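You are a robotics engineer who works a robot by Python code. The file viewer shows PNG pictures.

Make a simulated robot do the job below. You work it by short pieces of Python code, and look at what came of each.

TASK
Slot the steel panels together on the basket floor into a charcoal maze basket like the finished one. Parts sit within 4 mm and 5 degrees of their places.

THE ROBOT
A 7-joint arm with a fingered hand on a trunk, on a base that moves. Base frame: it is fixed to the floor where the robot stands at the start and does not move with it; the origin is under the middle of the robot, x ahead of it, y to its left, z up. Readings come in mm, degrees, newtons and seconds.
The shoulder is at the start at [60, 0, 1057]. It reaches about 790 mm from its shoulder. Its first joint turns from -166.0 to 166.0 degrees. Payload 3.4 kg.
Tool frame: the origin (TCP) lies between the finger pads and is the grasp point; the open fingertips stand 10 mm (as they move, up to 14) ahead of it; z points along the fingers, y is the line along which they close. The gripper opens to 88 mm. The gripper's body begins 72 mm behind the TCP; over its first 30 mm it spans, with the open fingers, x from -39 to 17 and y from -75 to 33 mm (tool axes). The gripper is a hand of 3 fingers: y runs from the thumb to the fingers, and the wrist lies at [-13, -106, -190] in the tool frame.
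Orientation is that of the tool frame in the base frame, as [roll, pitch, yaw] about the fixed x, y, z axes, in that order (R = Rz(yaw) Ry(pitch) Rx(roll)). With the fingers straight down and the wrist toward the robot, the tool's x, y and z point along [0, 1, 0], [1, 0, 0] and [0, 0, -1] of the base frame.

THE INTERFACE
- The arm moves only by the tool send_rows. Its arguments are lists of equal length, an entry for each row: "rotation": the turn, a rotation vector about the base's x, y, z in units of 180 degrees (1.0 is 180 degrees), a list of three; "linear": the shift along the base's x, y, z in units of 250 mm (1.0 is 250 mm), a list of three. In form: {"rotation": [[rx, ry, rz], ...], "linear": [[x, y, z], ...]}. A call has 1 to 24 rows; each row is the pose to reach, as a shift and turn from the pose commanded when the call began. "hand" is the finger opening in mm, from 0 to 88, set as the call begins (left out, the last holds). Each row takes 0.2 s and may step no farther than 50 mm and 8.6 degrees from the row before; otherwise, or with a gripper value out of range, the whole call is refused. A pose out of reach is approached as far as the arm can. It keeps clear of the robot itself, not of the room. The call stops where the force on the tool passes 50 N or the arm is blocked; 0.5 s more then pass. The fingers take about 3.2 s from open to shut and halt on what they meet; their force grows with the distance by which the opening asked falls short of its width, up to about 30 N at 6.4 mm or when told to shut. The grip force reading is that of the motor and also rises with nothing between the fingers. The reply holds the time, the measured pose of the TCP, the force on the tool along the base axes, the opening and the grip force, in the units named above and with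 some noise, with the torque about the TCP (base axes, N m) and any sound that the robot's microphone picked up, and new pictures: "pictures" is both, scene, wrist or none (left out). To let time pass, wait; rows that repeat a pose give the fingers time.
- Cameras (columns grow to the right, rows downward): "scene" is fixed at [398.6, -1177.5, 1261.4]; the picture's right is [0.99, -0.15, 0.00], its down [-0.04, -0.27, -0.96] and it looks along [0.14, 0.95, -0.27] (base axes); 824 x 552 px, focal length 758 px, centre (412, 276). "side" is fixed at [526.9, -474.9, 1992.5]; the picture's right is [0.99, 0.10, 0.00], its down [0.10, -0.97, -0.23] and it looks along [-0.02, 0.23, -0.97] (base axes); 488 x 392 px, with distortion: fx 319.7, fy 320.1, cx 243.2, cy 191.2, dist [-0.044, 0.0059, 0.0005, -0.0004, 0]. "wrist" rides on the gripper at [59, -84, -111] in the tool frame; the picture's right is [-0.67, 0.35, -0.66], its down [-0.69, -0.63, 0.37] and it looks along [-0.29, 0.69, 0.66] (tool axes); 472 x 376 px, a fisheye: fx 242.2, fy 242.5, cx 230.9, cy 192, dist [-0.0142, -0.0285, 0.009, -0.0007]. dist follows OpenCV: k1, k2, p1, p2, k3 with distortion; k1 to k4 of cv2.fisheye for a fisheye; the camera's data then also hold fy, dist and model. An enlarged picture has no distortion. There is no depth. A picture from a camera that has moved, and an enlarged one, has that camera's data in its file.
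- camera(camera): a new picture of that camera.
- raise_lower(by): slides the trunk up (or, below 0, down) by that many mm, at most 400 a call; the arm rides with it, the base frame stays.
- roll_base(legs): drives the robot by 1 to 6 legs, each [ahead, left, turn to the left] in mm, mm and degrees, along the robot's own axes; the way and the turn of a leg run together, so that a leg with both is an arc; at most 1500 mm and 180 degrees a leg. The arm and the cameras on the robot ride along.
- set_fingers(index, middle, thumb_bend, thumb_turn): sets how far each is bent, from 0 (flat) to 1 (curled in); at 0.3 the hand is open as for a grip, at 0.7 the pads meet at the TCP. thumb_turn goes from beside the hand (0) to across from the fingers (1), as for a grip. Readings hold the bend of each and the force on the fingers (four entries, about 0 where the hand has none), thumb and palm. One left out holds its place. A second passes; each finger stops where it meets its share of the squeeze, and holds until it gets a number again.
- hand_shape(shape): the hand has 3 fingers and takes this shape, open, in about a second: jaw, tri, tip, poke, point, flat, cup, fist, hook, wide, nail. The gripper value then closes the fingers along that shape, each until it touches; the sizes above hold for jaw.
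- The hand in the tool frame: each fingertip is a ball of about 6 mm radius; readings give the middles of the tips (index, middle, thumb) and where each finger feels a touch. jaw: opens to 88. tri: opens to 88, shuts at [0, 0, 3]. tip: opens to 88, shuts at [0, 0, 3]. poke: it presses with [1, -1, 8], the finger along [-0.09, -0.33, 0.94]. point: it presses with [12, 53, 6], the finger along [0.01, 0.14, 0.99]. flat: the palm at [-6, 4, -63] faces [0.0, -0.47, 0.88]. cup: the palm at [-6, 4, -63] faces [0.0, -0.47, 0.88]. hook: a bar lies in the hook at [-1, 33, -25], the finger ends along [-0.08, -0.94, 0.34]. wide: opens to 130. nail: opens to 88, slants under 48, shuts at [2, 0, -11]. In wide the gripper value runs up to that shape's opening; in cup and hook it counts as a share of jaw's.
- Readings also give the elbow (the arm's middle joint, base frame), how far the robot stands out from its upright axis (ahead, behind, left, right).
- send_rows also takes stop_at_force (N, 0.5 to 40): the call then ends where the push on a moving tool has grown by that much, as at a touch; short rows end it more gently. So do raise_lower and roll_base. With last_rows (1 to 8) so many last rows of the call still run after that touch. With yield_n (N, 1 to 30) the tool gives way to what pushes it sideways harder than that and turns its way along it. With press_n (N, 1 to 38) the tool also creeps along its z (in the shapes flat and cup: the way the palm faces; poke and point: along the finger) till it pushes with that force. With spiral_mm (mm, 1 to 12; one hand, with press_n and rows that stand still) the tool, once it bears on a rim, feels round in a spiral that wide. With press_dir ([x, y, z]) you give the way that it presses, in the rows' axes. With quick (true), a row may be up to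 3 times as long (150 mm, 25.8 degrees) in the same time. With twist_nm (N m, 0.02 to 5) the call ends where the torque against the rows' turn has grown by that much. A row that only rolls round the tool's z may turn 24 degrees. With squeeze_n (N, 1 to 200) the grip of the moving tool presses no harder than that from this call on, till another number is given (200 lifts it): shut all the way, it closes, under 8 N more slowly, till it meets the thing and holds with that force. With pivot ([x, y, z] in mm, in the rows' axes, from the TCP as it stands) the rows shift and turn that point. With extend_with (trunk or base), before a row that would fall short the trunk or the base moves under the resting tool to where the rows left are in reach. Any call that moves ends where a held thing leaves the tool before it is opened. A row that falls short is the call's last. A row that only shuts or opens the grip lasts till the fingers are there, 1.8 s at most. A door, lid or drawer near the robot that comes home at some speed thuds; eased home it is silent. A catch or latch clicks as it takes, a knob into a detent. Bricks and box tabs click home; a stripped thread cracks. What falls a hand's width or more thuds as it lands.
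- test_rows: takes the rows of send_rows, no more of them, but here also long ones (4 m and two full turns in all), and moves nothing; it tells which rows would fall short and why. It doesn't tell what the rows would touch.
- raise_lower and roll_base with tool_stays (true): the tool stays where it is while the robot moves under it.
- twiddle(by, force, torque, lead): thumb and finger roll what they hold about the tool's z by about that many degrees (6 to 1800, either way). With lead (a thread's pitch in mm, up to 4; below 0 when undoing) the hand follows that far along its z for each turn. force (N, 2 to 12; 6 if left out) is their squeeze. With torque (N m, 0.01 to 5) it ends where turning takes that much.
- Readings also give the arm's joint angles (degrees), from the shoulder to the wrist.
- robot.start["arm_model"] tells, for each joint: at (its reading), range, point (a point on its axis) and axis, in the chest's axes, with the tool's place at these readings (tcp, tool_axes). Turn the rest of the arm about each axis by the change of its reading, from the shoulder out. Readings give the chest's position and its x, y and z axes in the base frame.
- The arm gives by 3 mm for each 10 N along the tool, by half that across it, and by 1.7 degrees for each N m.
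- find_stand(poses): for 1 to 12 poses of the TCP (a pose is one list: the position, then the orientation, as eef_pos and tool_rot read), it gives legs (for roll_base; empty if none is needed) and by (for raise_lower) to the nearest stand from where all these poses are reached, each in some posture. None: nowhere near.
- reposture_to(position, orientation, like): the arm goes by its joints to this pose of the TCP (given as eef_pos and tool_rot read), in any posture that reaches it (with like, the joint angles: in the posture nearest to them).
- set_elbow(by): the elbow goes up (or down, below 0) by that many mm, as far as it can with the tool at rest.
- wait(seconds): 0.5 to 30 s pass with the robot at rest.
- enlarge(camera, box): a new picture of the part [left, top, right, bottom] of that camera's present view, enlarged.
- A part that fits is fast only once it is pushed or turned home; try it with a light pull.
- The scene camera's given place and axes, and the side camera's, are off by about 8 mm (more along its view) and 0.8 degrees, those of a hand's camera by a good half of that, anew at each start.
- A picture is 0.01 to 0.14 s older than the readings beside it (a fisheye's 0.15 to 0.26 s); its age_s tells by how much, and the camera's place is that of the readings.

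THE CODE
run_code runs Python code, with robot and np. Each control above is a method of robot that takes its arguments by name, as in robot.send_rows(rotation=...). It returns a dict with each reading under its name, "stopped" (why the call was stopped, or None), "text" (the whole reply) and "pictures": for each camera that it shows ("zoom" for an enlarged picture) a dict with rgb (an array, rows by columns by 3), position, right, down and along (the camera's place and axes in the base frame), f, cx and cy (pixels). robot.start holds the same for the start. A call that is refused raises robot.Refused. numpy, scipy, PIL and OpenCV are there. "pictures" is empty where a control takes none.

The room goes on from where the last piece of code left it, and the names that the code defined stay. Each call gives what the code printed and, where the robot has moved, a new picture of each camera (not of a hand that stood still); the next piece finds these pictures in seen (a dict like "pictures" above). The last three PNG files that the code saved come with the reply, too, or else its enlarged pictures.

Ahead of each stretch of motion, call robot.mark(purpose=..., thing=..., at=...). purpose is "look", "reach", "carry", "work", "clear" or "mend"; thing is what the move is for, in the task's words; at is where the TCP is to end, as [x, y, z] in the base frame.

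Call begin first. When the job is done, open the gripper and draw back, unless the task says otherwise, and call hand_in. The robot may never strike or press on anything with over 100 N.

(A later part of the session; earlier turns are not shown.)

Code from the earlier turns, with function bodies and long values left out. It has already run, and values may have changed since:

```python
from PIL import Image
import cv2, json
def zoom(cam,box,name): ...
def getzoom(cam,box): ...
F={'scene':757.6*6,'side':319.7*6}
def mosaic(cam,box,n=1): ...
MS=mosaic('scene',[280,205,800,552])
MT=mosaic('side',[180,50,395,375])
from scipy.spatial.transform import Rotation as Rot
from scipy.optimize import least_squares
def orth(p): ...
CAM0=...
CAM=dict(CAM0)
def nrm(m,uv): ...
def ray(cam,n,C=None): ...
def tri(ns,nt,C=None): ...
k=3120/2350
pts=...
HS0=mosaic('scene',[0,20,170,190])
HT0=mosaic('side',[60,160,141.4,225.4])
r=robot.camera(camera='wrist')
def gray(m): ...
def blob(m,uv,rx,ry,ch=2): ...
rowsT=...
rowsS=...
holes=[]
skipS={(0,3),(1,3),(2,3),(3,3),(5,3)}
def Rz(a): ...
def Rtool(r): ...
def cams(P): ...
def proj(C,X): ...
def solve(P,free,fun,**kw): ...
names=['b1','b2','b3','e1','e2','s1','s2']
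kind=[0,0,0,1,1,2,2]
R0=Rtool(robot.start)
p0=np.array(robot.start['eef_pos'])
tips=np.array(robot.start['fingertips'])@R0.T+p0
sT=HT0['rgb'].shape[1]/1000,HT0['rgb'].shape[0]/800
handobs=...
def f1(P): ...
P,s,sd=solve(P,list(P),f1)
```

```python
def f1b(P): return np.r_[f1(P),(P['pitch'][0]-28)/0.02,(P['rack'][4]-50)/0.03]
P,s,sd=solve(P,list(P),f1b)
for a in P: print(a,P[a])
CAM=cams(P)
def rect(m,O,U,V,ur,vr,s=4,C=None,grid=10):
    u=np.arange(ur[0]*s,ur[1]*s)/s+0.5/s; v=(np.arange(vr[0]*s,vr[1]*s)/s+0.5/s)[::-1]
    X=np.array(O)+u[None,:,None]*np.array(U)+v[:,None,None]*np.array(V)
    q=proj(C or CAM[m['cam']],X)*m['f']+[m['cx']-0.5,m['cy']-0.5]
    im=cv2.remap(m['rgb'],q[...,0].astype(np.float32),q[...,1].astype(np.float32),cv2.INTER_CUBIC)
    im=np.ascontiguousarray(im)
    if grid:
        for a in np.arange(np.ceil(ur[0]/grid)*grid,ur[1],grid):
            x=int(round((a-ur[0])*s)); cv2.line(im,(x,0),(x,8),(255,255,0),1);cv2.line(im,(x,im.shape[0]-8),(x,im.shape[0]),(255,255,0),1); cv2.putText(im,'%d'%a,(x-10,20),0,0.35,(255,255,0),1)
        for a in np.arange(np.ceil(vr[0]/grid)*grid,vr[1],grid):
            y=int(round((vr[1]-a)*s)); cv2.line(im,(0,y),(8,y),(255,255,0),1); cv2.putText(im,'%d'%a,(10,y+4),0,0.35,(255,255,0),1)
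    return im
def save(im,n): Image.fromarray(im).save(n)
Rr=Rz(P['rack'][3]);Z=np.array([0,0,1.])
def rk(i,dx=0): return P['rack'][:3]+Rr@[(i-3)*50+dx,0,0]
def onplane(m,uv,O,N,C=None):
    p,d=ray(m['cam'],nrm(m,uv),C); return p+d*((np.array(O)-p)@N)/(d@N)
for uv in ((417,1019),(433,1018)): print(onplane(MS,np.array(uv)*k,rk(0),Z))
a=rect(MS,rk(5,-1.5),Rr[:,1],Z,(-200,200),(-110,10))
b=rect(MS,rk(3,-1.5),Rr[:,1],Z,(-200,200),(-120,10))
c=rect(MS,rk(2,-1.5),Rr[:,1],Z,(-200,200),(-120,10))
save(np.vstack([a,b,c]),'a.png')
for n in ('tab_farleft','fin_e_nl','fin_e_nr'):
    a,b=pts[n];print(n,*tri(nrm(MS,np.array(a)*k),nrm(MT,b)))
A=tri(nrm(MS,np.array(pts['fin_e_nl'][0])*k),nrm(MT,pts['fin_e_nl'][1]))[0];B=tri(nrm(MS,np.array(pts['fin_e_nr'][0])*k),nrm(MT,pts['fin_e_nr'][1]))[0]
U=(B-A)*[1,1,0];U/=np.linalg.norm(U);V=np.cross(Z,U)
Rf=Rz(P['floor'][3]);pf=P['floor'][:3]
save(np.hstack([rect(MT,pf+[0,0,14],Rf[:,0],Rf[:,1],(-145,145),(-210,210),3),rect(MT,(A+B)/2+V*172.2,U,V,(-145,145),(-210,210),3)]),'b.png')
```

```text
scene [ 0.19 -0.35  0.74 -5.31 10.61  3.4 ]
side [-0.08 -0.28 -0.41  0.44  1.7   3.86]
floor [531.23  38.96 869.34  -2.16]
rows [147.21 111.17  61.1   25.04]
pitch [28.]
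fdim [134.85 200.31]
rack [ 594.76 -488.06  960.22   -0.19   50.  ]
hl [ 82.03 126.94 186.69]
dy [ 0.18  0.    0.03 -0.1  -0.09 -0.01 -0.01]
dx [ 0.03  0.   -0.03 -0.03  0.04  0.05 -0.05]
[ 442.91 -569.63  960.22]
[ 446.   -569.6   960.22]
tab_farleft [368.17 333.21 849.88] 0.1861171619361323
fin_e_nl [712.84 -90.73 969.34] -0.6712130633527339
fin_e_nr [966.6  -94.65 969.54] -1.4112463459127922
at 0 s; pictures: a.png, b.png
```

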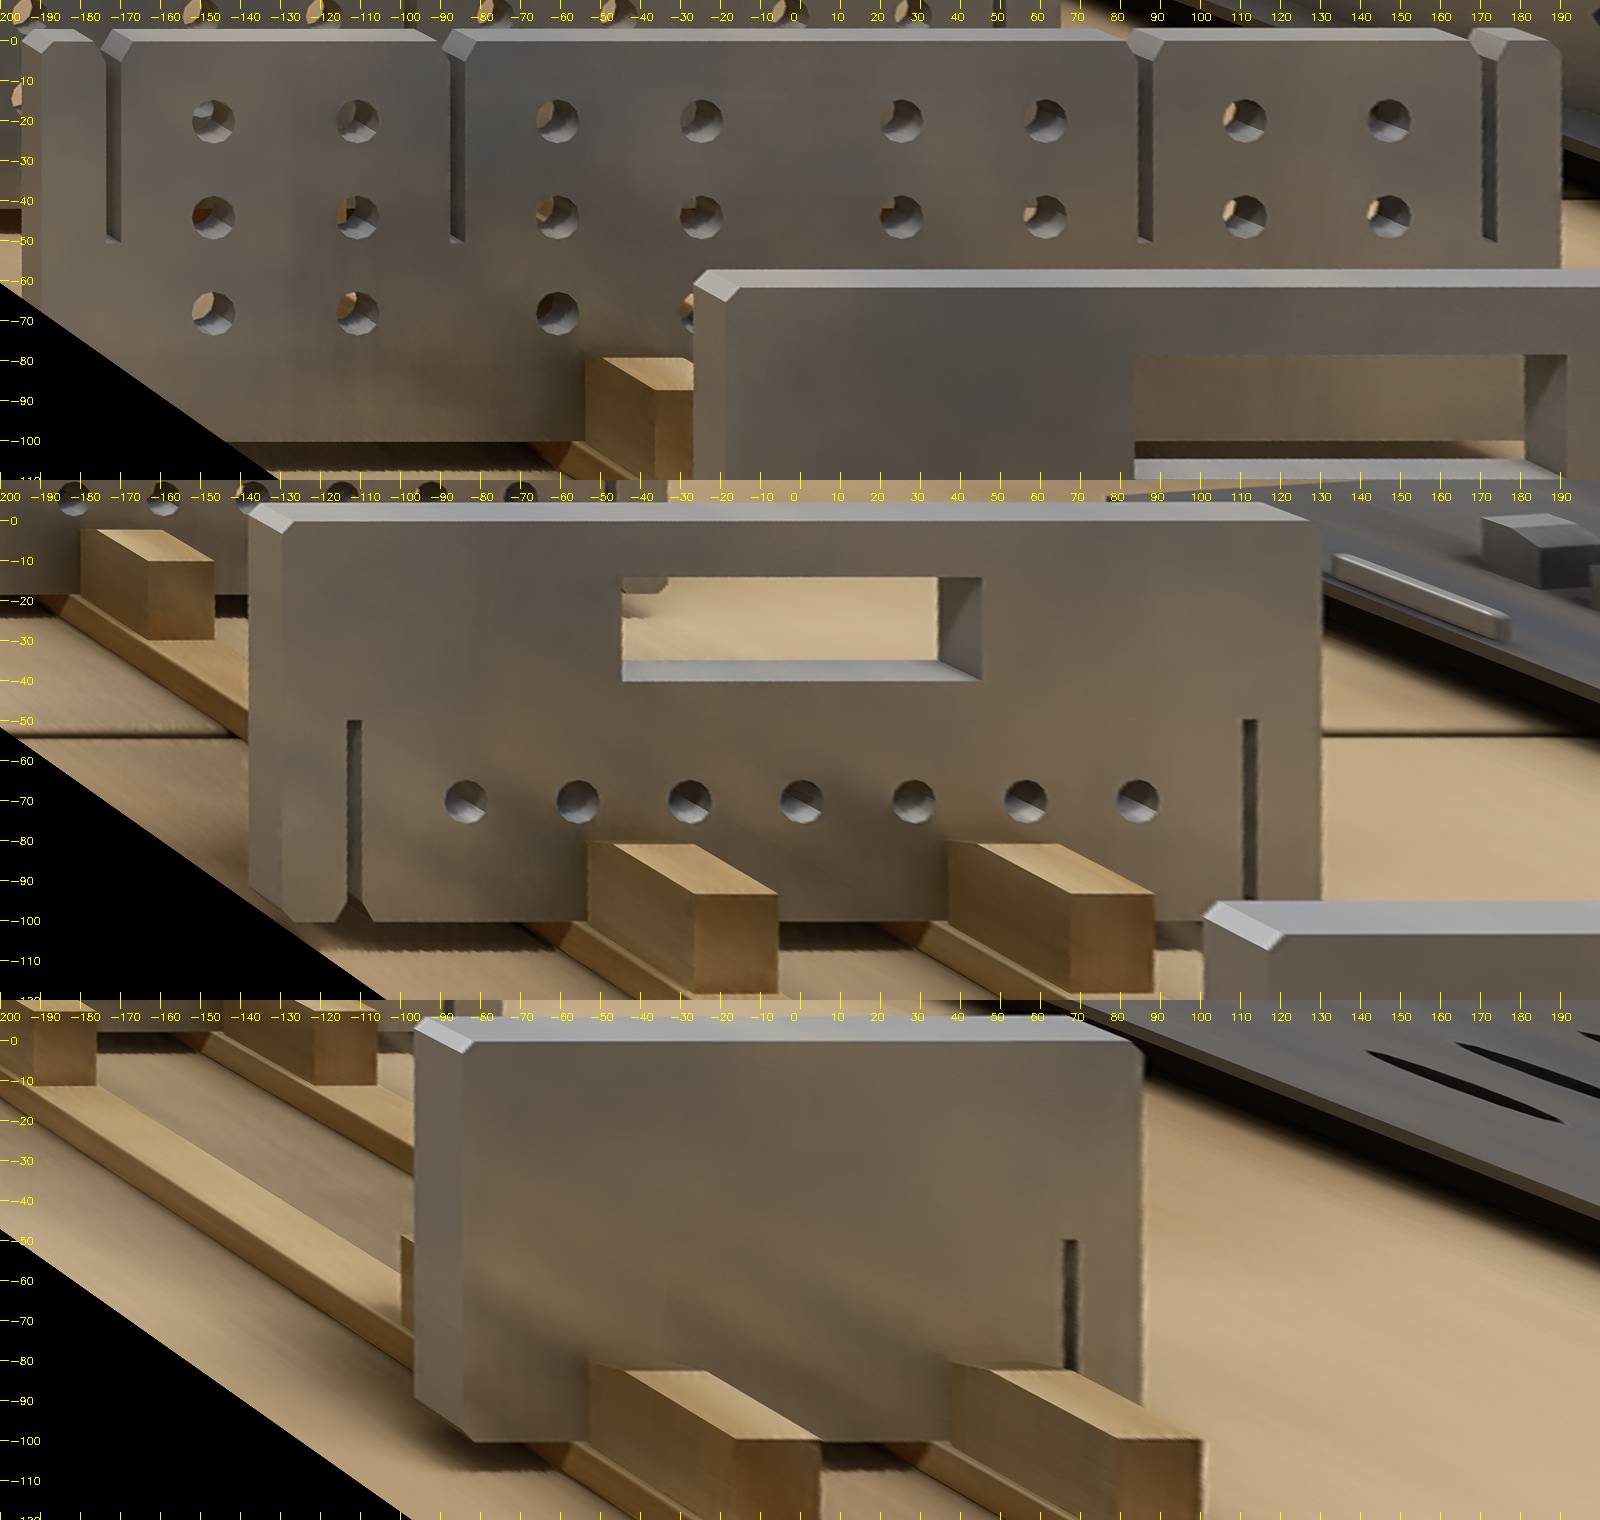

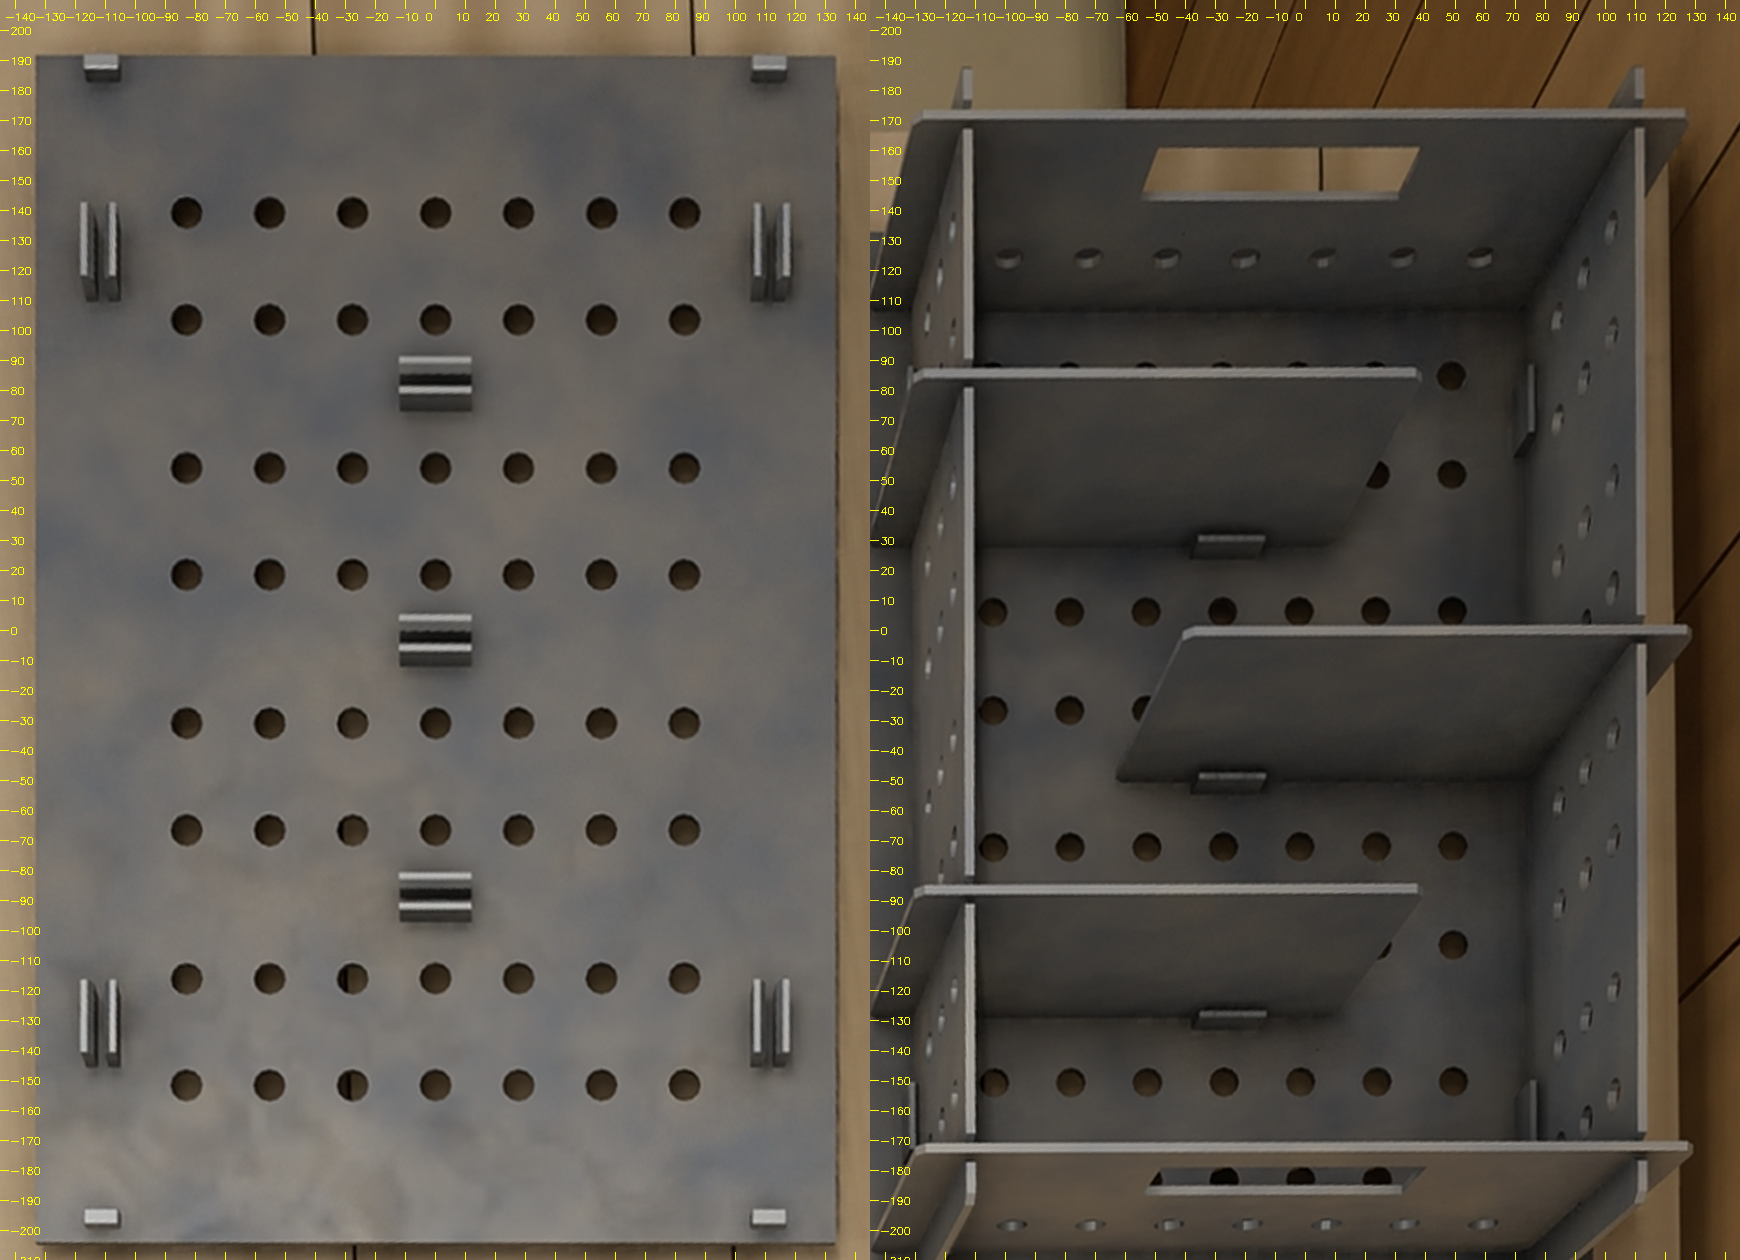

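```python
a=rect(MS,pf+Rf@[0,-142,0],Rf[:,0],Z,(-130,-95),(-25,30),16,grid=5)
b=rect(MS,pf+Rf@[0,-142,0],Rf[:,0],Z,(95,130),(-25,30),16,grid=5)
c=rect(MT,pf+Rf@[0,0,8],Rf[:,0],Rf[:,1],(95,130),(-210,-155),16,grid=5)
save(np.hstack([a,b,c]),'a.png')
def n_full(cam,uv):
    p=robot.start['pictures'][cam]
    if cam=='scene': return (np.array(uv)-[p['cx'],p['cy']])/p['f']
    K=np.array([[p['f'],0,p['cx']],[0,p['fy'],p['cy']],[0,0,1]])
    return cv2.undistortPoints(np.array([[uv]],float),K,p['dist'])[0,0]
print(tri(n_full('scene',(186,280)),n_full('side',(167,83))))
print(tri(n_full('scene',(160,352)),n_full('side',(156,153))))
print('table',onplane(MT,(32,1825),[0,0,850],Z),onplane(MT,(261,70),[0,0,850],Z))
print('stop',onplane(MS,np.array((205,677))*k,pf,Z),Rf.T@(onplane(MS,np.array((205,677))*k,pf,Z)-pf))
AM=robot.start['arm_model']
Aq=np.array(AM['at']);Ap=np.array(AM['point']);Aa=np.array(AM['axis']);Aa/=np.linalg.norm(Aa,axis=1)[:,None];Ar=np.array(AM['range'])
def fk(q):
    R=np.eye(3);t=np.zeros(3);js=[]
    for i in range(7):
        js.append(R@Ap[i]+t)
        Ri=Rot.from_rotvec(Aa[i]*np.radians(q[i]-Aq[i])).as_matrix()
        t=t+R@(Ap[i]-Ri@Ap[i]);R=R@Ri
    return R@AM['tcp']+t,R@np.array(AM['tool_axes']).T,js
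RD=np.array([[0,1,0],[1,0,0],[0,0,-1.]])
def ik(p,R,base,q0=Aq):
    Rb=Rz(base[2]);pc=Rb.T@(np.array(p)-[base[0],base[1],1056.5+base[3]]);Rc=Rb.T@R
    mid=Ar.mean(1);hw=(Ar[:,1]-Ar[:,0])/2
    def f(q):
        a,b,js=fk(q); return np.r_[a-pc,Rot.from_matrix(b@Rc.T).as_rotvec()*300,((q-mid)/hw)**4*1.0,max(0,60-js[3][2]-base[3])*0.02]
    s=least_squares(f,np.clip(q0,Ar[:,0]+1,Ar[:,1]-1),bounds=(Ar[:,0],Ar[:,1]),max_nfev=60)
    return s.x,np.linalg.norm(s.fun[:6]),fk(s.x)[2][3]
poses={'s2g':([745,-488,945],0),'s2u':([745,-488,1075],0),'b1g':([445,-488,945],0),'s2p':([643,35,955],-2),'s1p':([419,43,955],-2),
'efar':([538,211,1080],88),'efar2':([538,211,965],88),'enear':([525,-133,965],88),'bfar':([490,126,955],88),'bmid':([576,37,1070],-92),'bmid2':([576,37,955],-92)}
for base in ([95,-240,0,40],[95,0,0,40]):
    print(base)
    for n,(p,y) in poses.items():
        q,e,el=ik(p,Rz(y)@RD,base,np.array([0,40,0,60,0,50,0.]));print(n,q.round(),round(e,1),el.round())
print(robot.find_stand(poses=[list(p)+[180,0,90+y] for n,(p,y) in poses.items()])['text'])
print(robot.find_stand(poses=[list(p)+[180,0,90+y] for n,(p,y) in poses.items() if 'mid' not in n])['text'])
```

```text
(array([173.93, 179.95, 895.01]), np.float64(-0.04012517505468444))
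(array([171.66, -96.9 , 864.74]), np.float64(-6.377265997585654))
table [ 364.57 -766.85  850.  ] [368.28 333.12 850.  ]
stop [ 411.83 -151.17  869.34] [-112.15 -194.49    0.  ]
[95, -240, 0, 40]
s2g [ 30.  60.   5.  48.  20.  41. -41.] 0.0 [ 272. -121.  100.]
s2u [ 31.  62.  12.  21.   7.  65. -29.] 0.0 [ 276. -119.   93.]
b1g [  78.   13.   24.  127.   55.   31. -101.] 0.0 [ 93. -84. 247.]
s2p [-39.  37.  -5.  86. -37.  32.  65.] 0.0 [207. 113. 187.]
s1p [-76.  10. -17. 127. -54.  37. 105.] 0.0 [ 89.  73. 251.]
efar [-29.  47.  27.  48.   7.  60. -47.] 0.0 [239. 117. 154.]
efar2 [-26.  52.  28.  62.   8.  43. -54.] 0.0 [256. 114. 135.]
enear [  39.   26.   45.  111.   25.   50. -102.] 0.0 [182. -66. 224.]
bfar [-11.  35.  33.  97.  21.  31. -68.] 0.0 [226.  51. 198.]
bmid [-53.  61. -37.  28.  -0. 115. 119.] 12.5 [224. 179. 102.]
bmid2 [-56.  70. -40.  36.   7. 103. 124.] 0.0 [222. 196.  66.]
[95, 0, 0, 40]
s2g [ 47.  81.  12.  14.  18.  50. -54.] 100.6 [ 245. -187.   10.]
s2u [ 48.  70.  14.  14.  14.  58. -48.] 114.7 [ 240. -183.   59.]
b1g [ 73.  55.   6.  57.  35.  59. -86.] 0.0 [ 132. -221.  122.]
s2p [ -7.  21.  -3. 110. -12.  12.  17.] 0.0 [188.  13. 230.]
s1p [-47. -16. -33. 147. -49.  23.  57.] 53.4 [ 45. -45. 259.]
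efar [ 30.  23.  56.  94.  18.  58. -75.] 0.0 [179. -36. 232.]
efar2 [ 29.  37.  55. 104.   8.  41. -77.] 0.0 [225. -60. 197.]
enear [  76.   51.   63.   91.   -9.   74. -104.] 0.0 [ 143. -199.  151.]
bfar [ 50.  26.  59. 120.  22.  43. -98.] 0.0 [167. -80. 227.]
bmid [-67.  41. -70.  86.   1.  80.  93.] 0.0 [161. 152. 190.]
bmid2 [-63.  49. -61.  95.   6.  65.  99.] 0.0 [181. 172. 159.]
legs: None
by: None
legs: None
by: None
at 0 s; pictures: scene, wrist, side, a.png
```

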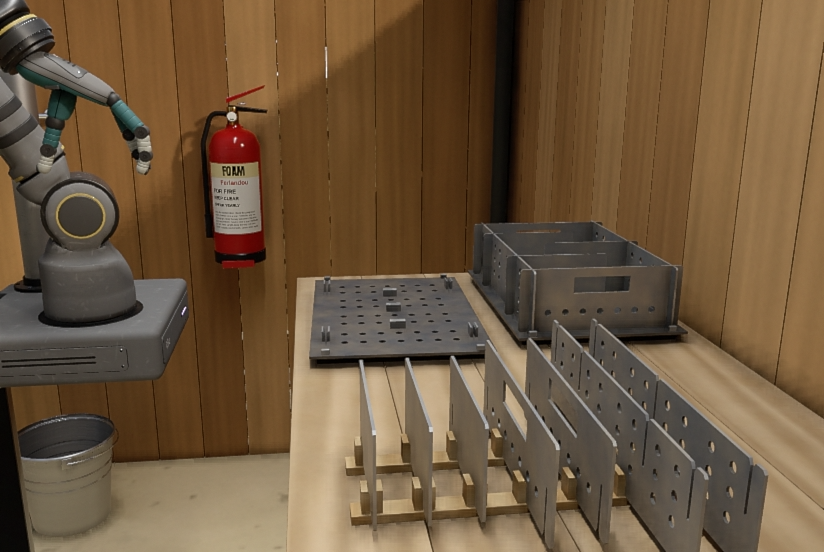

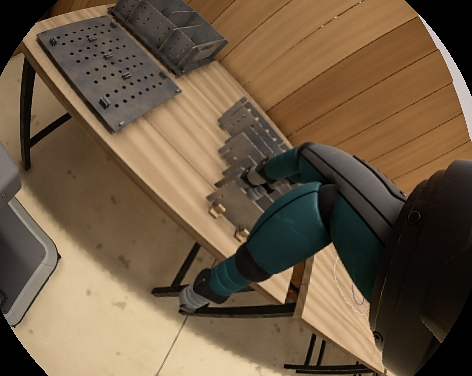

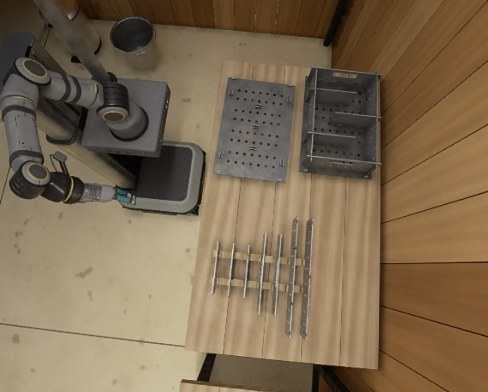

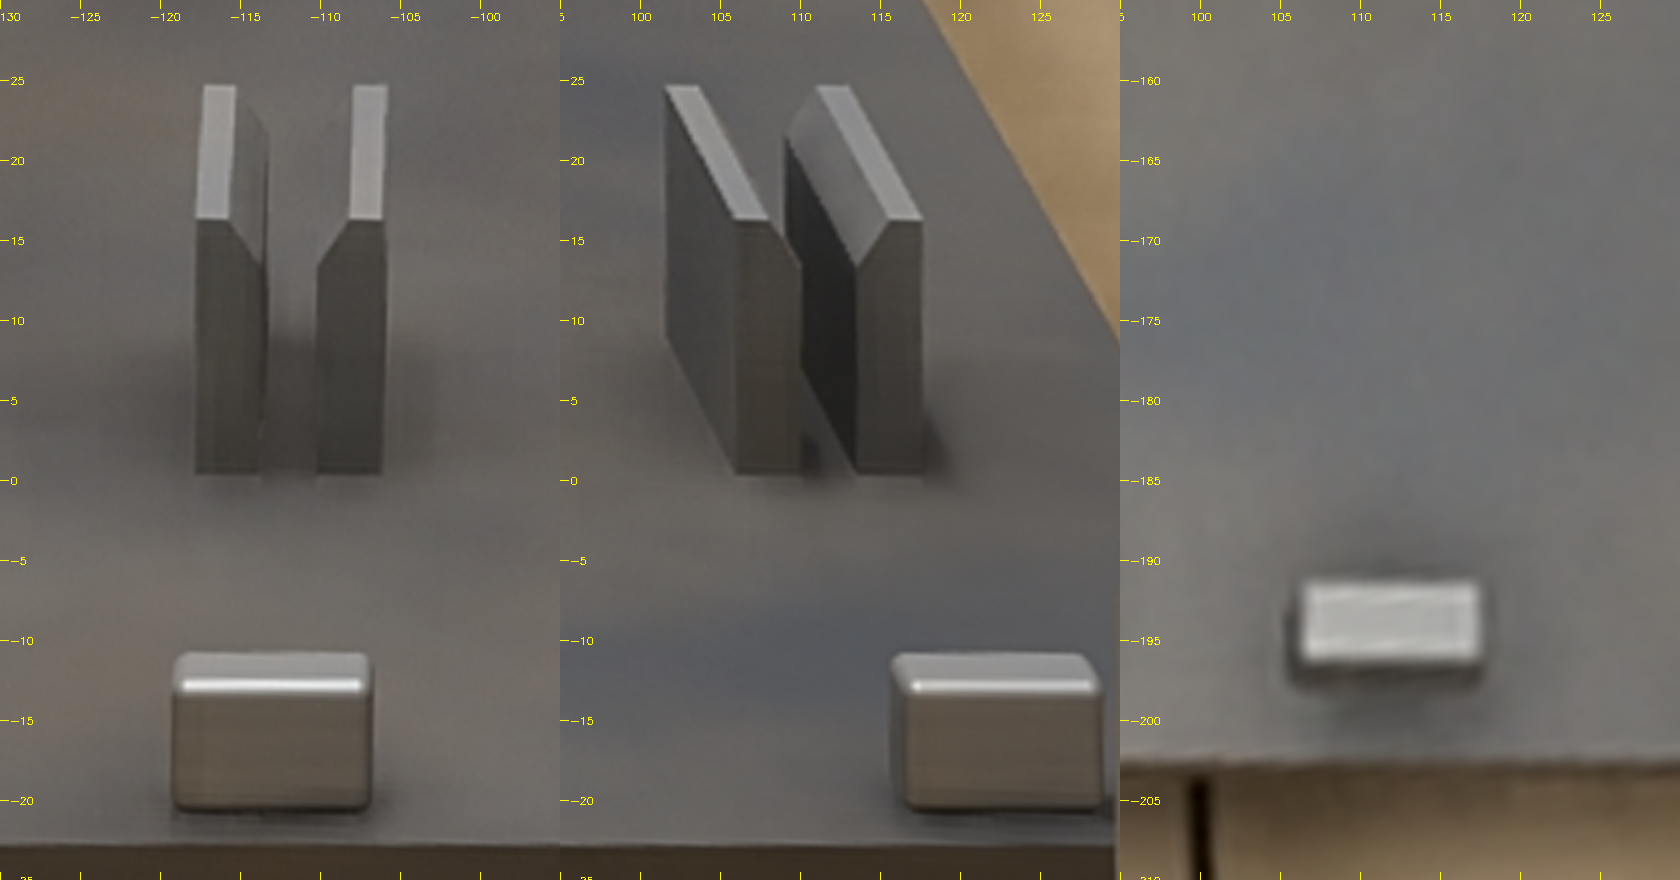

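```python
def fs(ns): return robot.find_stand(poses=[list(poses[n][0])+[180,0,90+poses[n][1]] for n in ns])['text'].replace('\n',' ')
for n in poses: print(n,fs([n]))
for ns in (['s2g','s2p'],['s2g','s2u','s2p'],['s2g','s2p','s1p'],['b1g','efar','enear'],['b1g','bmid','bfar']): print(ns,fs(ns))
for base in ([125,-240,0,40],[140,-220,0,50]):
    print(base)
    for n,(p,y) in poses.items():
        q,e,el=ik(p,Rz(y)@RD,base,np.array([0,40,0,60,0,50,0.]));print(n,q.round(),round(e,1),el.round())
w=zoom('wrist',[0,0,330,376],'a.png')
```

```text
s2g legs: [[150.0, -375.0, 0.0]] by: 0.0
s2u legs: [[150.0, -450.0, 0.0]] by: 0.0
b1g legs: [[0.0, -150.0, 0.0]] by: 0.0
s2p legs: [[75.0, 0.0, 0.0]] by: 0.0
s1p legs: [] by: 0.0
efar legs: [[150.0, 0.0, 0.0]] by: 0.0
efar2 legs: [[75.0, 0.0, 0.0]] by: 0.0
enear legs: [[75.0, -75.0, 0.0]] by: 0.0
bfar legs: [] by: 0.0
bmid legs: [[150.0, 0.0, 0.0]] by: 0.0
bmid2 legs: [[75.0, 75.0, 0.0]] by: 0.0
['s2g', 's2p'] legs: [[375.0, -225.0, 0.0]] by: -200.0
['s2g', 's2u', 's2p'] legs: [[375.0, -300.0, 0.0]] by: -200.0
['s2g', 's2p', 's1p'] legs: [[150.0, -300.0, 0.0]] by: 0.0
['b1g', 'efar', 'enear'] legs: [[150.0, -75.0, 0.0]] by: 0.0
['b1g', 'bmid', 'bfar'] legs: [[150.0, -75.0, 0.0]] by: 0.0
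[125, -240, 0, 40]
s2g [ 35.  52.   9.  63.  20.  35. -44.] 0.0 [ 249. -125.  134.]
s2u [ 35.  46.  11.  49.  12.  54. -34.] 0.0 [ 238. -116.  157.]
b1g [  77.    9.   18.  131.   58.   34. -107.] 0.0 [ 89. -70. 252.]
s2p [-37.  32.   1.  93. -46.  32.  74.] 0.0 [196. 101. 202.]
s1p [-72.   7.  -7. 130. -56.  41. 110.] 0.0 [ 86.  62. 254.]
efar [-29.  40.  26.  61.   9.  54. -46.] 0.0 [221. 106. 180.]
efar2 [-25.  47.  30.  72.   7.  38. -52.] 0.0 [246. 105. 154.]
enear [  52.   24.   58.  119.   23.   47. -101.] 0.0 [160. -79. 230.]
bfar [-14.  29.  31. 103.  28.  29. -72.] 0.0 [205.  54. 213.]
bmid [-59.  58. -42.  36.   3. 114. 120.] 0.0 [202. 188. 117.]
bmid2 [-66.  64. -46.  53.  11.  97. 123.] 0.0 [185. 212.  94.]
[140, -220, 0, 50]
s2g [ 37.  52.   7.  64.  25.  35. -51.] 0.0 [ 245. -132.  133.]
s2u [ 38.  45.  10.  52.  15.  52. -38.] 0.0 [ 230. -123.  160.]
b1g [  83.   13.   20.  128.   56.   35. -110.] 0.0 [ 84. -89. 246.]
s2p [-42.  29.  -7. 101. -45.  27.  75.] 0.0 [180. 102. 211.]
s1p [-73.   4.  -6. 136. -59.  40. 115.] 0.0 [ 81.  51. 257.]
efar [-24.  34.  29.  73.  11.  49. -49.] 0.0 [210.  85. 199.]
efar2 [-20.  44.  33.  82.   8.  33. -53.] 0.0 [243.  88. 168.]
enear [  47.   18.   48.  123.   32.   49. -112.] 0.0 [150. -60. 240.]
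bfar [ -6.  28.  38. 110.  28.  25. -74.] 0.0 [203.  37. 218.]
bmid [-69.  52. -50.  55.   5. 105. 118.] 0.0 [165. 193. 145.]
bmid2 [-72.  61. -51.  66.  12.  91. 121.] 0.0 [160. 217. 109.]
at 0 s; pictures: scene, wrist, side, a.png
```

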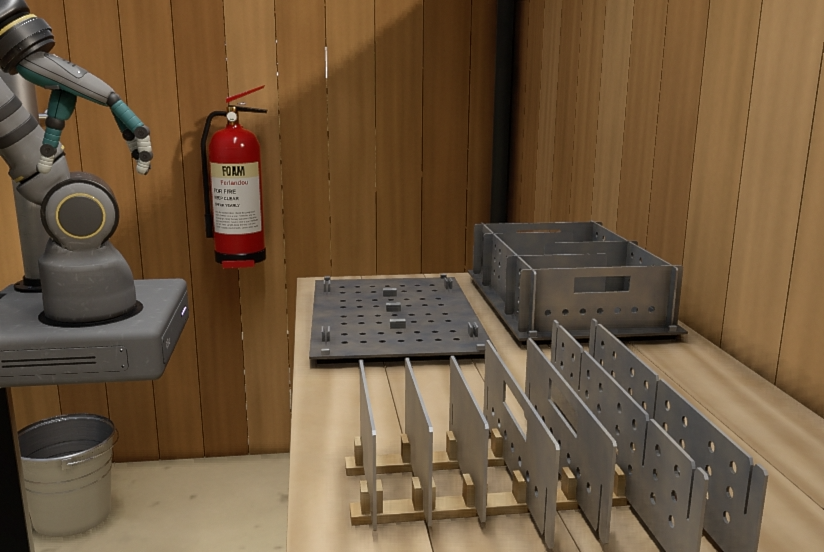

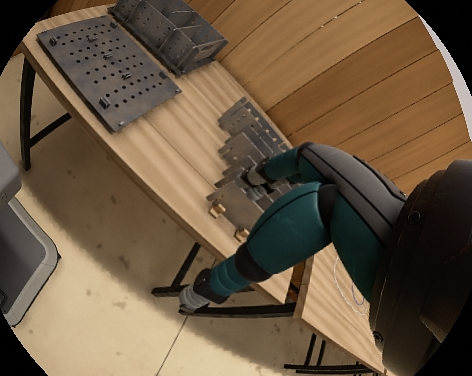

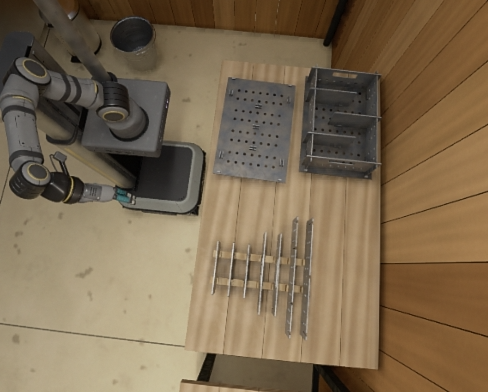

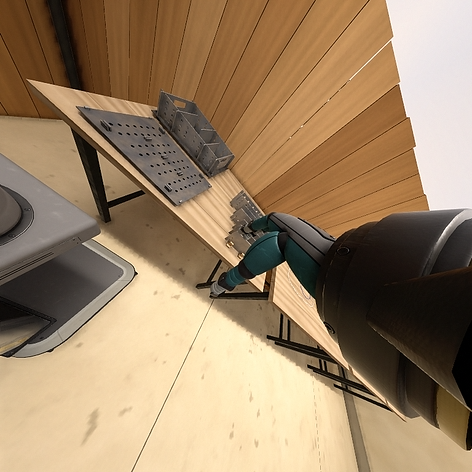

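```python
def show(r):
    print('t',r['time_s'],'stop',r['stopped'],'p',np.array(r['eef_pos']),'rot',np.array(r['tool_rot']),'F',np.array(r['force']),'T',np.array(r['wrist_torque']),'w',r['gripper_width'],r['grasp_force'],'q',np.array(r['joint angles']).round(), {a:r[a] for a in r if 'sound' in a or 'heard' in a})
robot.mark(purpose='reach',thing='long steel panel with three slots',at=[317,-610,1163])
r=robot.roll_base(legs=[[145,-280,0]]);print(r['text'])
LAST=r
def rows_to(p,R,r=None):
    r=r or LAST
    return (Rot.from_matrix(R@Rtool(r).T).as_rotvec()/np.pi).tolist(),((np.array(p)-r['eef_pos'])/250).tolist()
def test(ps):
    a=[rows_to(p,Rz(y)@RD) for p,y in ps]
    return robot.test_rows(rotation=[x[0] for x in a],linear=[x[1] for x in a])['text']
print(test([([745,-488,990],0),poses['s2g'],poses['s2u'],([643,35,1075],-2),poses['s2p']]))
print(test([([695,-488,990],0),([695,-488,1075],0),([419,43,1075],-2),poses['s1p']]))
```

```text
time_s: 2.8
eef_pos: [313.0, -609.1, 1163.5]
tool_rot: [179.8, 0.0, 89.4]
force: [-0.1, 0.0, 0.0]
wrist_torque: [-0.04, 0.0, -0.02]
gripper_width: 87.6
grasp_force: 0.0
shape: jaw
bend: [0.3, 0.3, 0.3, 0.97]
finger forces: [0.1, 0.0, 0.1, 0.0, 0.0, 0.0]
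fingertips: [[5.3, 49.5, 1.9], [-9.3, 50.3, 3.3], [0.0, -49.5, 1.1]]
joint angles: [-14.5, -31.6, -75.4, 90.3, 2.3, 80.1, -63.5]
elbow: [85.7, -341.0, 1281.2]
trunk travel left (down, up): [-530.0, 60.0]
robot x, y, heading: [143.4, -276.2, -0.6]
stands out: [269.0, 270.0, 273.0, 390.0]
chest position: [143.0, -276.5, 1057.5]
chest axes: [[1.0, -0.0096, 0.0013], [0.0096, 1.0, -0.0005], [-0.0013, 0.0005, 1.0]]
every row is in reach
fingertips at the last pose, as now bent (base frame): [[694.0, 38.0, 952.0], [694.0, 24.0, 951.0], [594.0, 36.0, 954.0]]
every row is in reach
fingertips at the last pose, as now bent (base frame): [[470.0, 46.0, 952.0], [470.0, 32.0, 951.0], [370.0, 44.0, 954.0]]
at 3 s; pictures: scene, wrist, side
```

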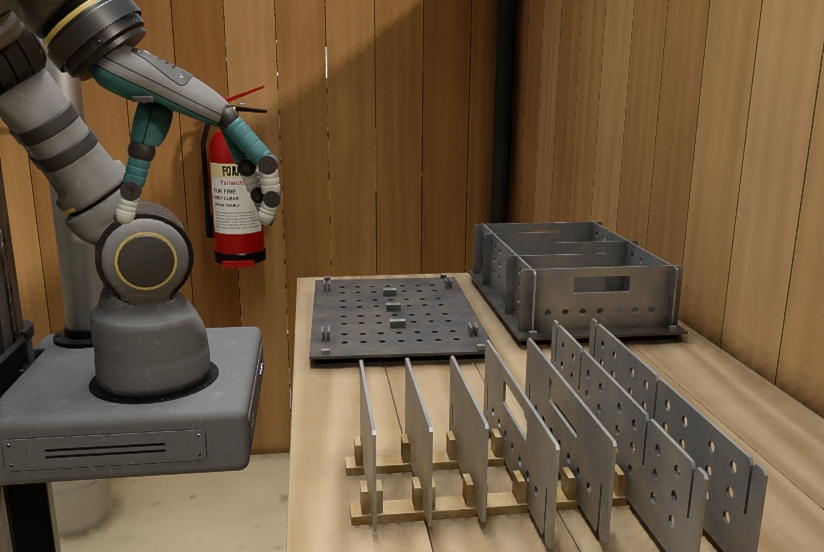

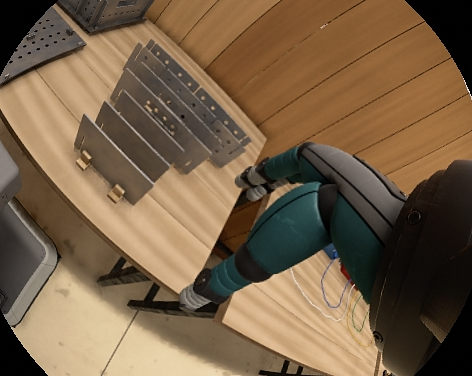

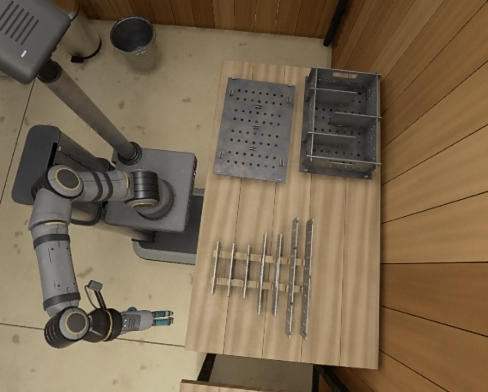

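```python
def pix_full(cam,X):
    n=proj(CAM[cam],X);p=robot.start['pictures'][cam]
    if cam=='side':
        r2=(n**2).sum(-1,keepdims=True); n=n*(1+p['dist'][0]*r2+p['dist'][1]*r2**2)
    return n*p['f']+[p['cx'],p['cy']]
def shot(cam,Xs,pad=6):
    W,H={'scene':(824,552),'side':(488,392)}[cam]
    q=pix_full(cam,np.atleast_2d(Xs));lo=q.min(0)-pad;hi=q.max(0)+pad
    lo=np.maximum(lo,0);hi=np.minimum(hi,[W,H])
    sz=np.maximum(hi-lo,[W/6,H/6]);c=(lo+hi)/2
    lo=np.clip(c-sz/2,0,np.array([W,H])-sz)
    return mosaic(cam,[lo[0],lo[1],lo[0]+sz[0]-1e-3,lo[1]+sz[1]-1e-3])
scr0T={'A':(324,312),'B':(495,340),'C':(301,434),'D':(472,464)};scr0S={'C':(295,209),'D':(474,314)}
for n in 'CD':
    X,e=tri(nrm(HS0,scr0S[n]),nrm(HT0,np.array(scr0T[n])*sT));print(n,R0.T@(X-p0),e)
def handshots(r):
    R=Rtool(r);p=np.array(r['eef_pos'])
    X=np.vstack([np.array(r['fingertips'])+[0,0,8],[[-25,-50,-118],[10,-50,-118],[-25,-5,-95]]])@R.T+p
    return shot('scene',X,12),shot('side',X)
HS1,HT1=handshots(LAST);r1=LAST
save(HS1['rgb'],'a.png');save(cv2.resize(HT1['rgb'],None,fx=2,fy=2,interpolation=cv2.INTER_CUBIC),'b.png')
```

```text
C [ -21.8   -25.43 -111.32] -0.13977908748544632
D [-21.75   0.62 -94.9 ] -0.24009793920475295
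at 3 s; pictures: a.png, b.png
```

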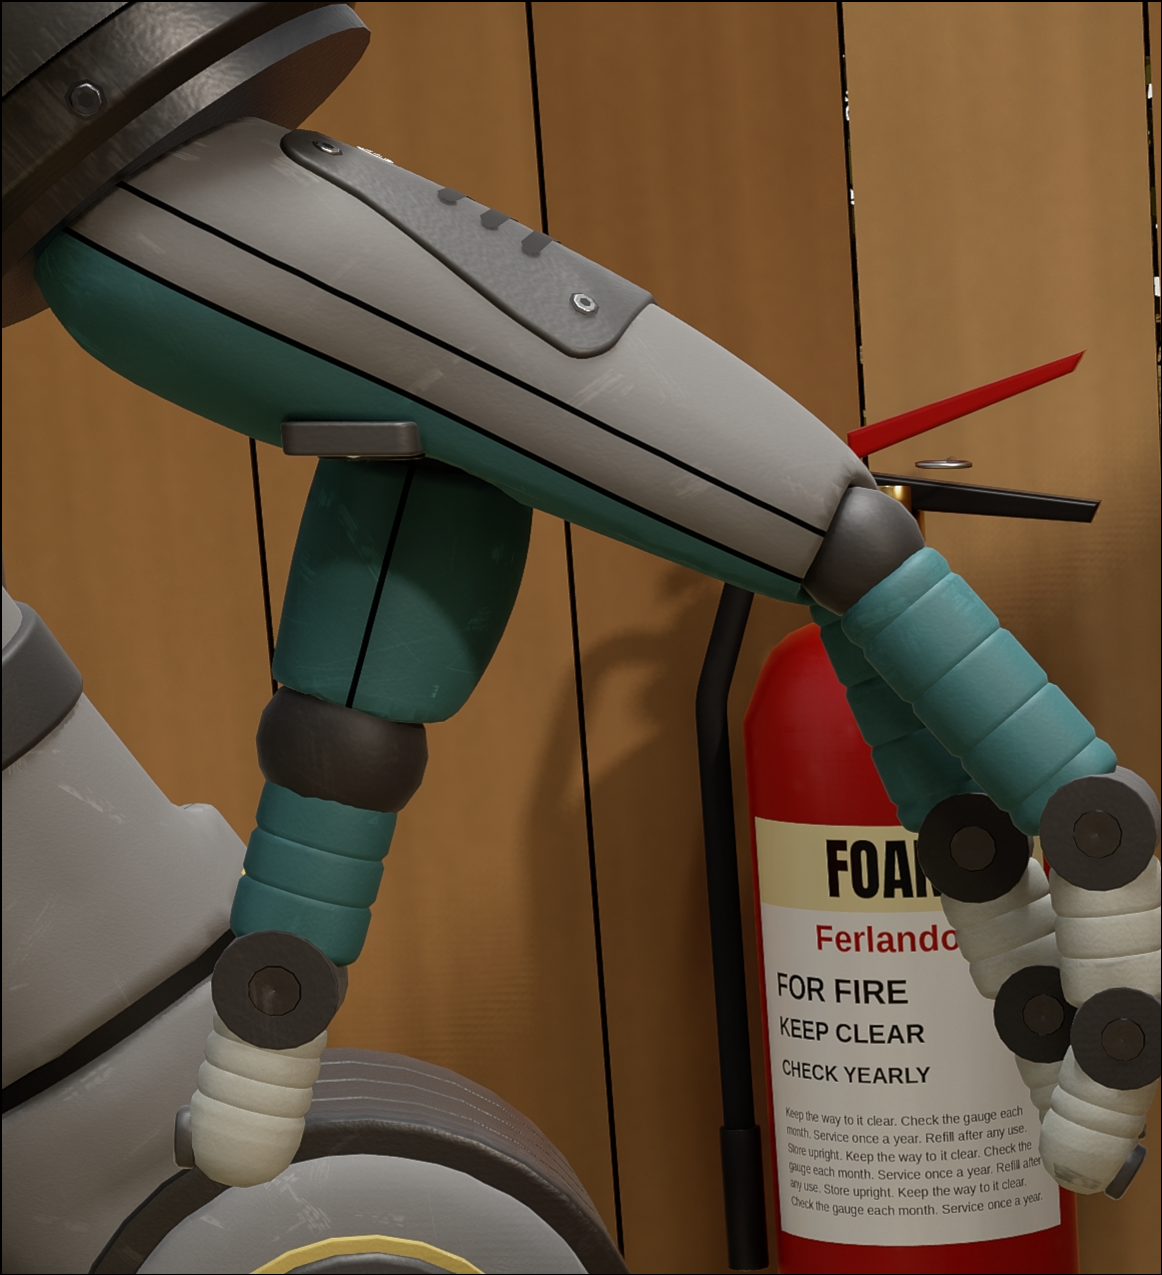

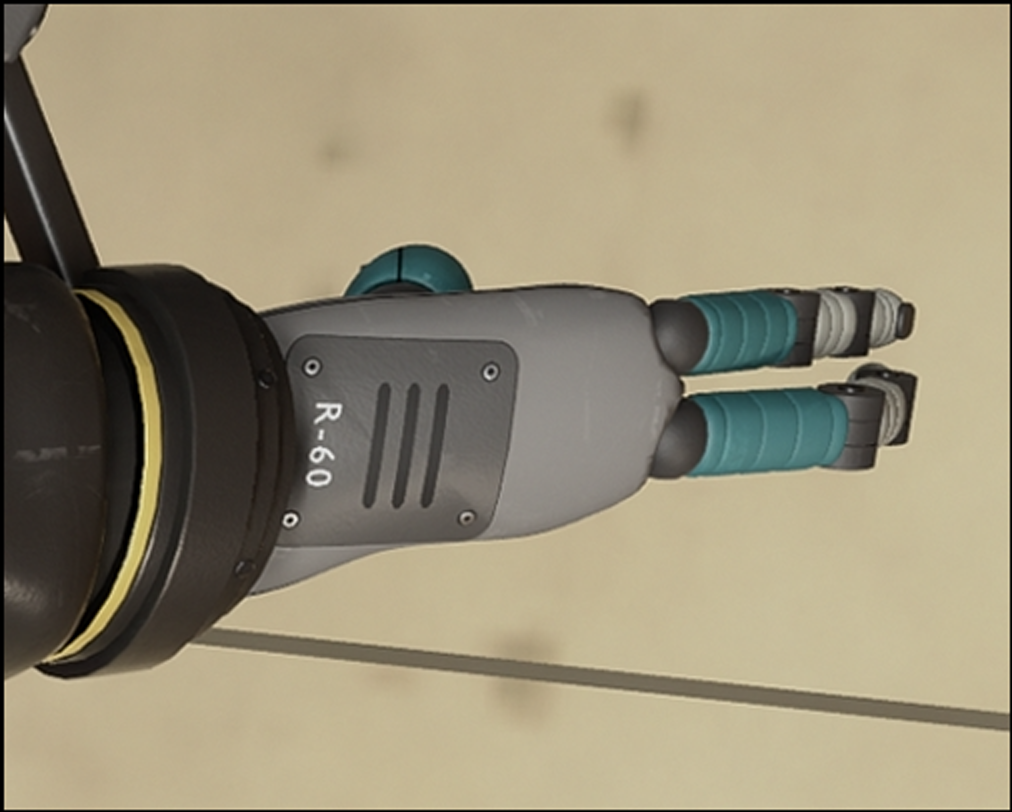

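```python
HO=[]
def addho(r,S,T,so,to,ts=2):
    o=[('scene',n,nrm(S,uv)) for n,uv in so.items()]+[('side',n,nrm(T,np.array(uv)/ts)) for n,uv in to.items()]
    HO.append((Rtool(r),np.array(r['eef_pos']),np.array(r['fingertips']),o))
addho(robot.start,HS0,HT0,{**scr0S,2:(268,884),1:(851,895)},{**scr0T,0:(908,457)},1/np.array(sT))
addho(r1,HS1,HT1,{'C':(327,147.5),'D':(584.5,303),2:(248,1132),1:(1086,1146)},{'A':(312,367),'B':(491,372),'C':(290.5,520),'D':(467,518)})
P['scr']=np.array([[4,-25,-115],[4,1,-99],[-21.8,-25.4,-111.3],[-21.8,0.6,-94.9]])
def f2(P):
    C=cams(P);res=[]
    for i,(R,p,tp,o) in enumerate(HO):
        d=P['hn'][i];R=Rot.from_rotvec(np.radians(d[3:])).as_matrix()@R;p=p+d[:3];res+=[d[:3]/0.5,d[3:]/0.12]
        for c,n,uv in o:
            X=p+R@(P['scr']['ABCD'.index(n)] if isinstance(n,str) else tp[n])
            res.append((proj(C[c],X)-uv)*800/(0.25 if isinstance(n,str) else 0.7))
    res.append((P['scr'][:2,2]-[-115,-99])/5)
    return np.concatenate([f1b(P)]+res)
handobs=[]
def recal():
    global P,CAM,Rf,pf,Rr
    P['hn']=np.zeros((len(HO),6))
    P,s,sd=solve(P,list(P),f2)
    for a in ('scene','side','floor','rack','scr','hn'): print(a,P[a],sd[a] if a in('floor','rack') else '')
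    CAM=cams(P);Rf=Rz(P['floor'][3]);pf=P['floor'][:3];Rr=Rz(P['rack'][3])
recal()
from scipy.interpolate import CubicSpline
CMD=[np.array(LAST['eef_pos']),Rtool(LAST)]
def send(ps,Rs,**kw):
    global LAST,CMD
    rot=[(Rot.from_matrix(R@CMD[1].T).as_rotvec()/np.pi).tolist() for R in Rs];lin=[((np.array(p)-CMD[0])/250).tolist() for p in ps]
    r=robot.send_rows(rotation=rot,linear=lin,**kw);LAST=r
    if r['stopped']: CMD=[np.array(r['eef_pos']),Rtool(r)];print(r['text'])
    else: CMD=[np.array(ps[-1],float),Rs[-1]]
    show(r);return r
def bez(cp,n=400):
    from math import comb
    cp=np.array(cp,float);t=np.linspace(0,1,n)[:,None];m=len(cp)-1
    return sum(comb(m,i)*t**i*(1-t)**(m-i)*cp[i] for i in range(m+1))
def ease(n,a=0.3):
    t=(np.arange(n*20)+0.5)/(n*20);v=np.minimum(1,np.minimum(t,1-t)/a);s=np.cumsum(v);return (s/s[-1])[19::20]
def along(path,n,a=0.3):
    L=np.r_[0,np.cumsum(np.linalg.norm(np.diff(path,axis=0),axis=1))];s=ease(n,a)
    return np.array([np.interp(s*L[-1],L,path[:,i]) for i in range(3)]).T,s
def slerp(Ra,Rb,s):
    w=Rot.from_matrix(Rb@Ra.T).as_rotvec();return [Rot.from_rotvec(w*x).as_matrix()@Ra for x in s]
tgt=rk(6)+[0,0,28];print(tgt)
robot.mark(purpose='reach',thing='long steel panel with three slots',at=tgt.tolist())
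ps,s=along(bez([CMD[0],tgt+[-40,-10,110],tgt]),16)
r=send(ps,slerp(CMD[1],Rr@RD,s),hand=24)
HS2,HT2=handshots(r);r2=r
save(HS2['rgb'],'a.png');save(cv2.resize(HT2['rgb'],None,fx=2,fy=2,interpolation=cv2.INTER_CUBIC),'b.png');print(r['text'])
```

```text
scene [ 0.18 -0.35  0.7  -5.82 10.02  4.19] 
side [-0.15 -0.3  -0.45  0.15  2.36  4.52] 
floor [531.59  38.17 869.8   -2.2 ] [1.25 1.23 0.55 0.13]
rack [ 594.81 -488.65  960.72   -0.22   50.  ] [0.57 1.23 0.52 0.13 0.03]
scr [[   3.    -26.96 -109.54]
 [   3.18    1.    -96.71]
 [ -21.82  -25.31 -111.48]
 [ -21.8     0.71  -95.09]] 
hn [[-0.08  0.01  0.35 -0.02 -0.02 -0.01]
 [ 0.11 -0.08 -0.39  0.02  0.01 -0.01]] 
[ 744.81 -489.23  988.72]
t 6.4 stop None p [ 748.9 -488.2  988.5] rot [-179.8   -0.2   90. ] F [-1.1  0.2  0.1] T [ 0.01 -0.02 -0.01] w 23.2 0.2 q [-123.  -48. -127.   70.  -30.   42.  -12.] {}
time_s: 6.4
eef_pos: [748.9, -488.2, 988.5]
tool_rot: [-179.8, -0.2, 90.0]
force: [-1.1, 0.2, 0.1]
wrist_torque: [0.01, -0.02, -0.01]
gripper_width: 23.2
grasp_force: 0.2
shape: jaw
bend: [0.59, 0.59, 0.6, 1.0]
finger forces: [0.0, 0.0, 0.0, 0.1, 0.0, 0.0]
fingertips: [[4.6, 17.7, 3.6], [-9.1, 17.6, 2.5], [1.0, -19.0, 2.5]]
joint angles: [-122.8, -48.3, -127.3, 70.4, -30.0, 42.1, -11.6]
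elbow: [337.9, -435.5, 1216.4]
joints allow a turn about the tool's z of: [100.0, -40.0]
trunk travel left (down, up): [-530.0, 60.0]
robot x, y, heading: [143.3, -276.1, -0.6]
stands out: [655.0, 270.0, 273.0, 273.0]
chest position: [145.1, -278.1, 1056.7]
chest axes: [[1.0, -0.0096, 0.0], [0.0096, 1.0, 0.0], [0.0, 0.0, 1.0]]
at 6 s; pictures: scene, wrist, side, a.png, b.png
```

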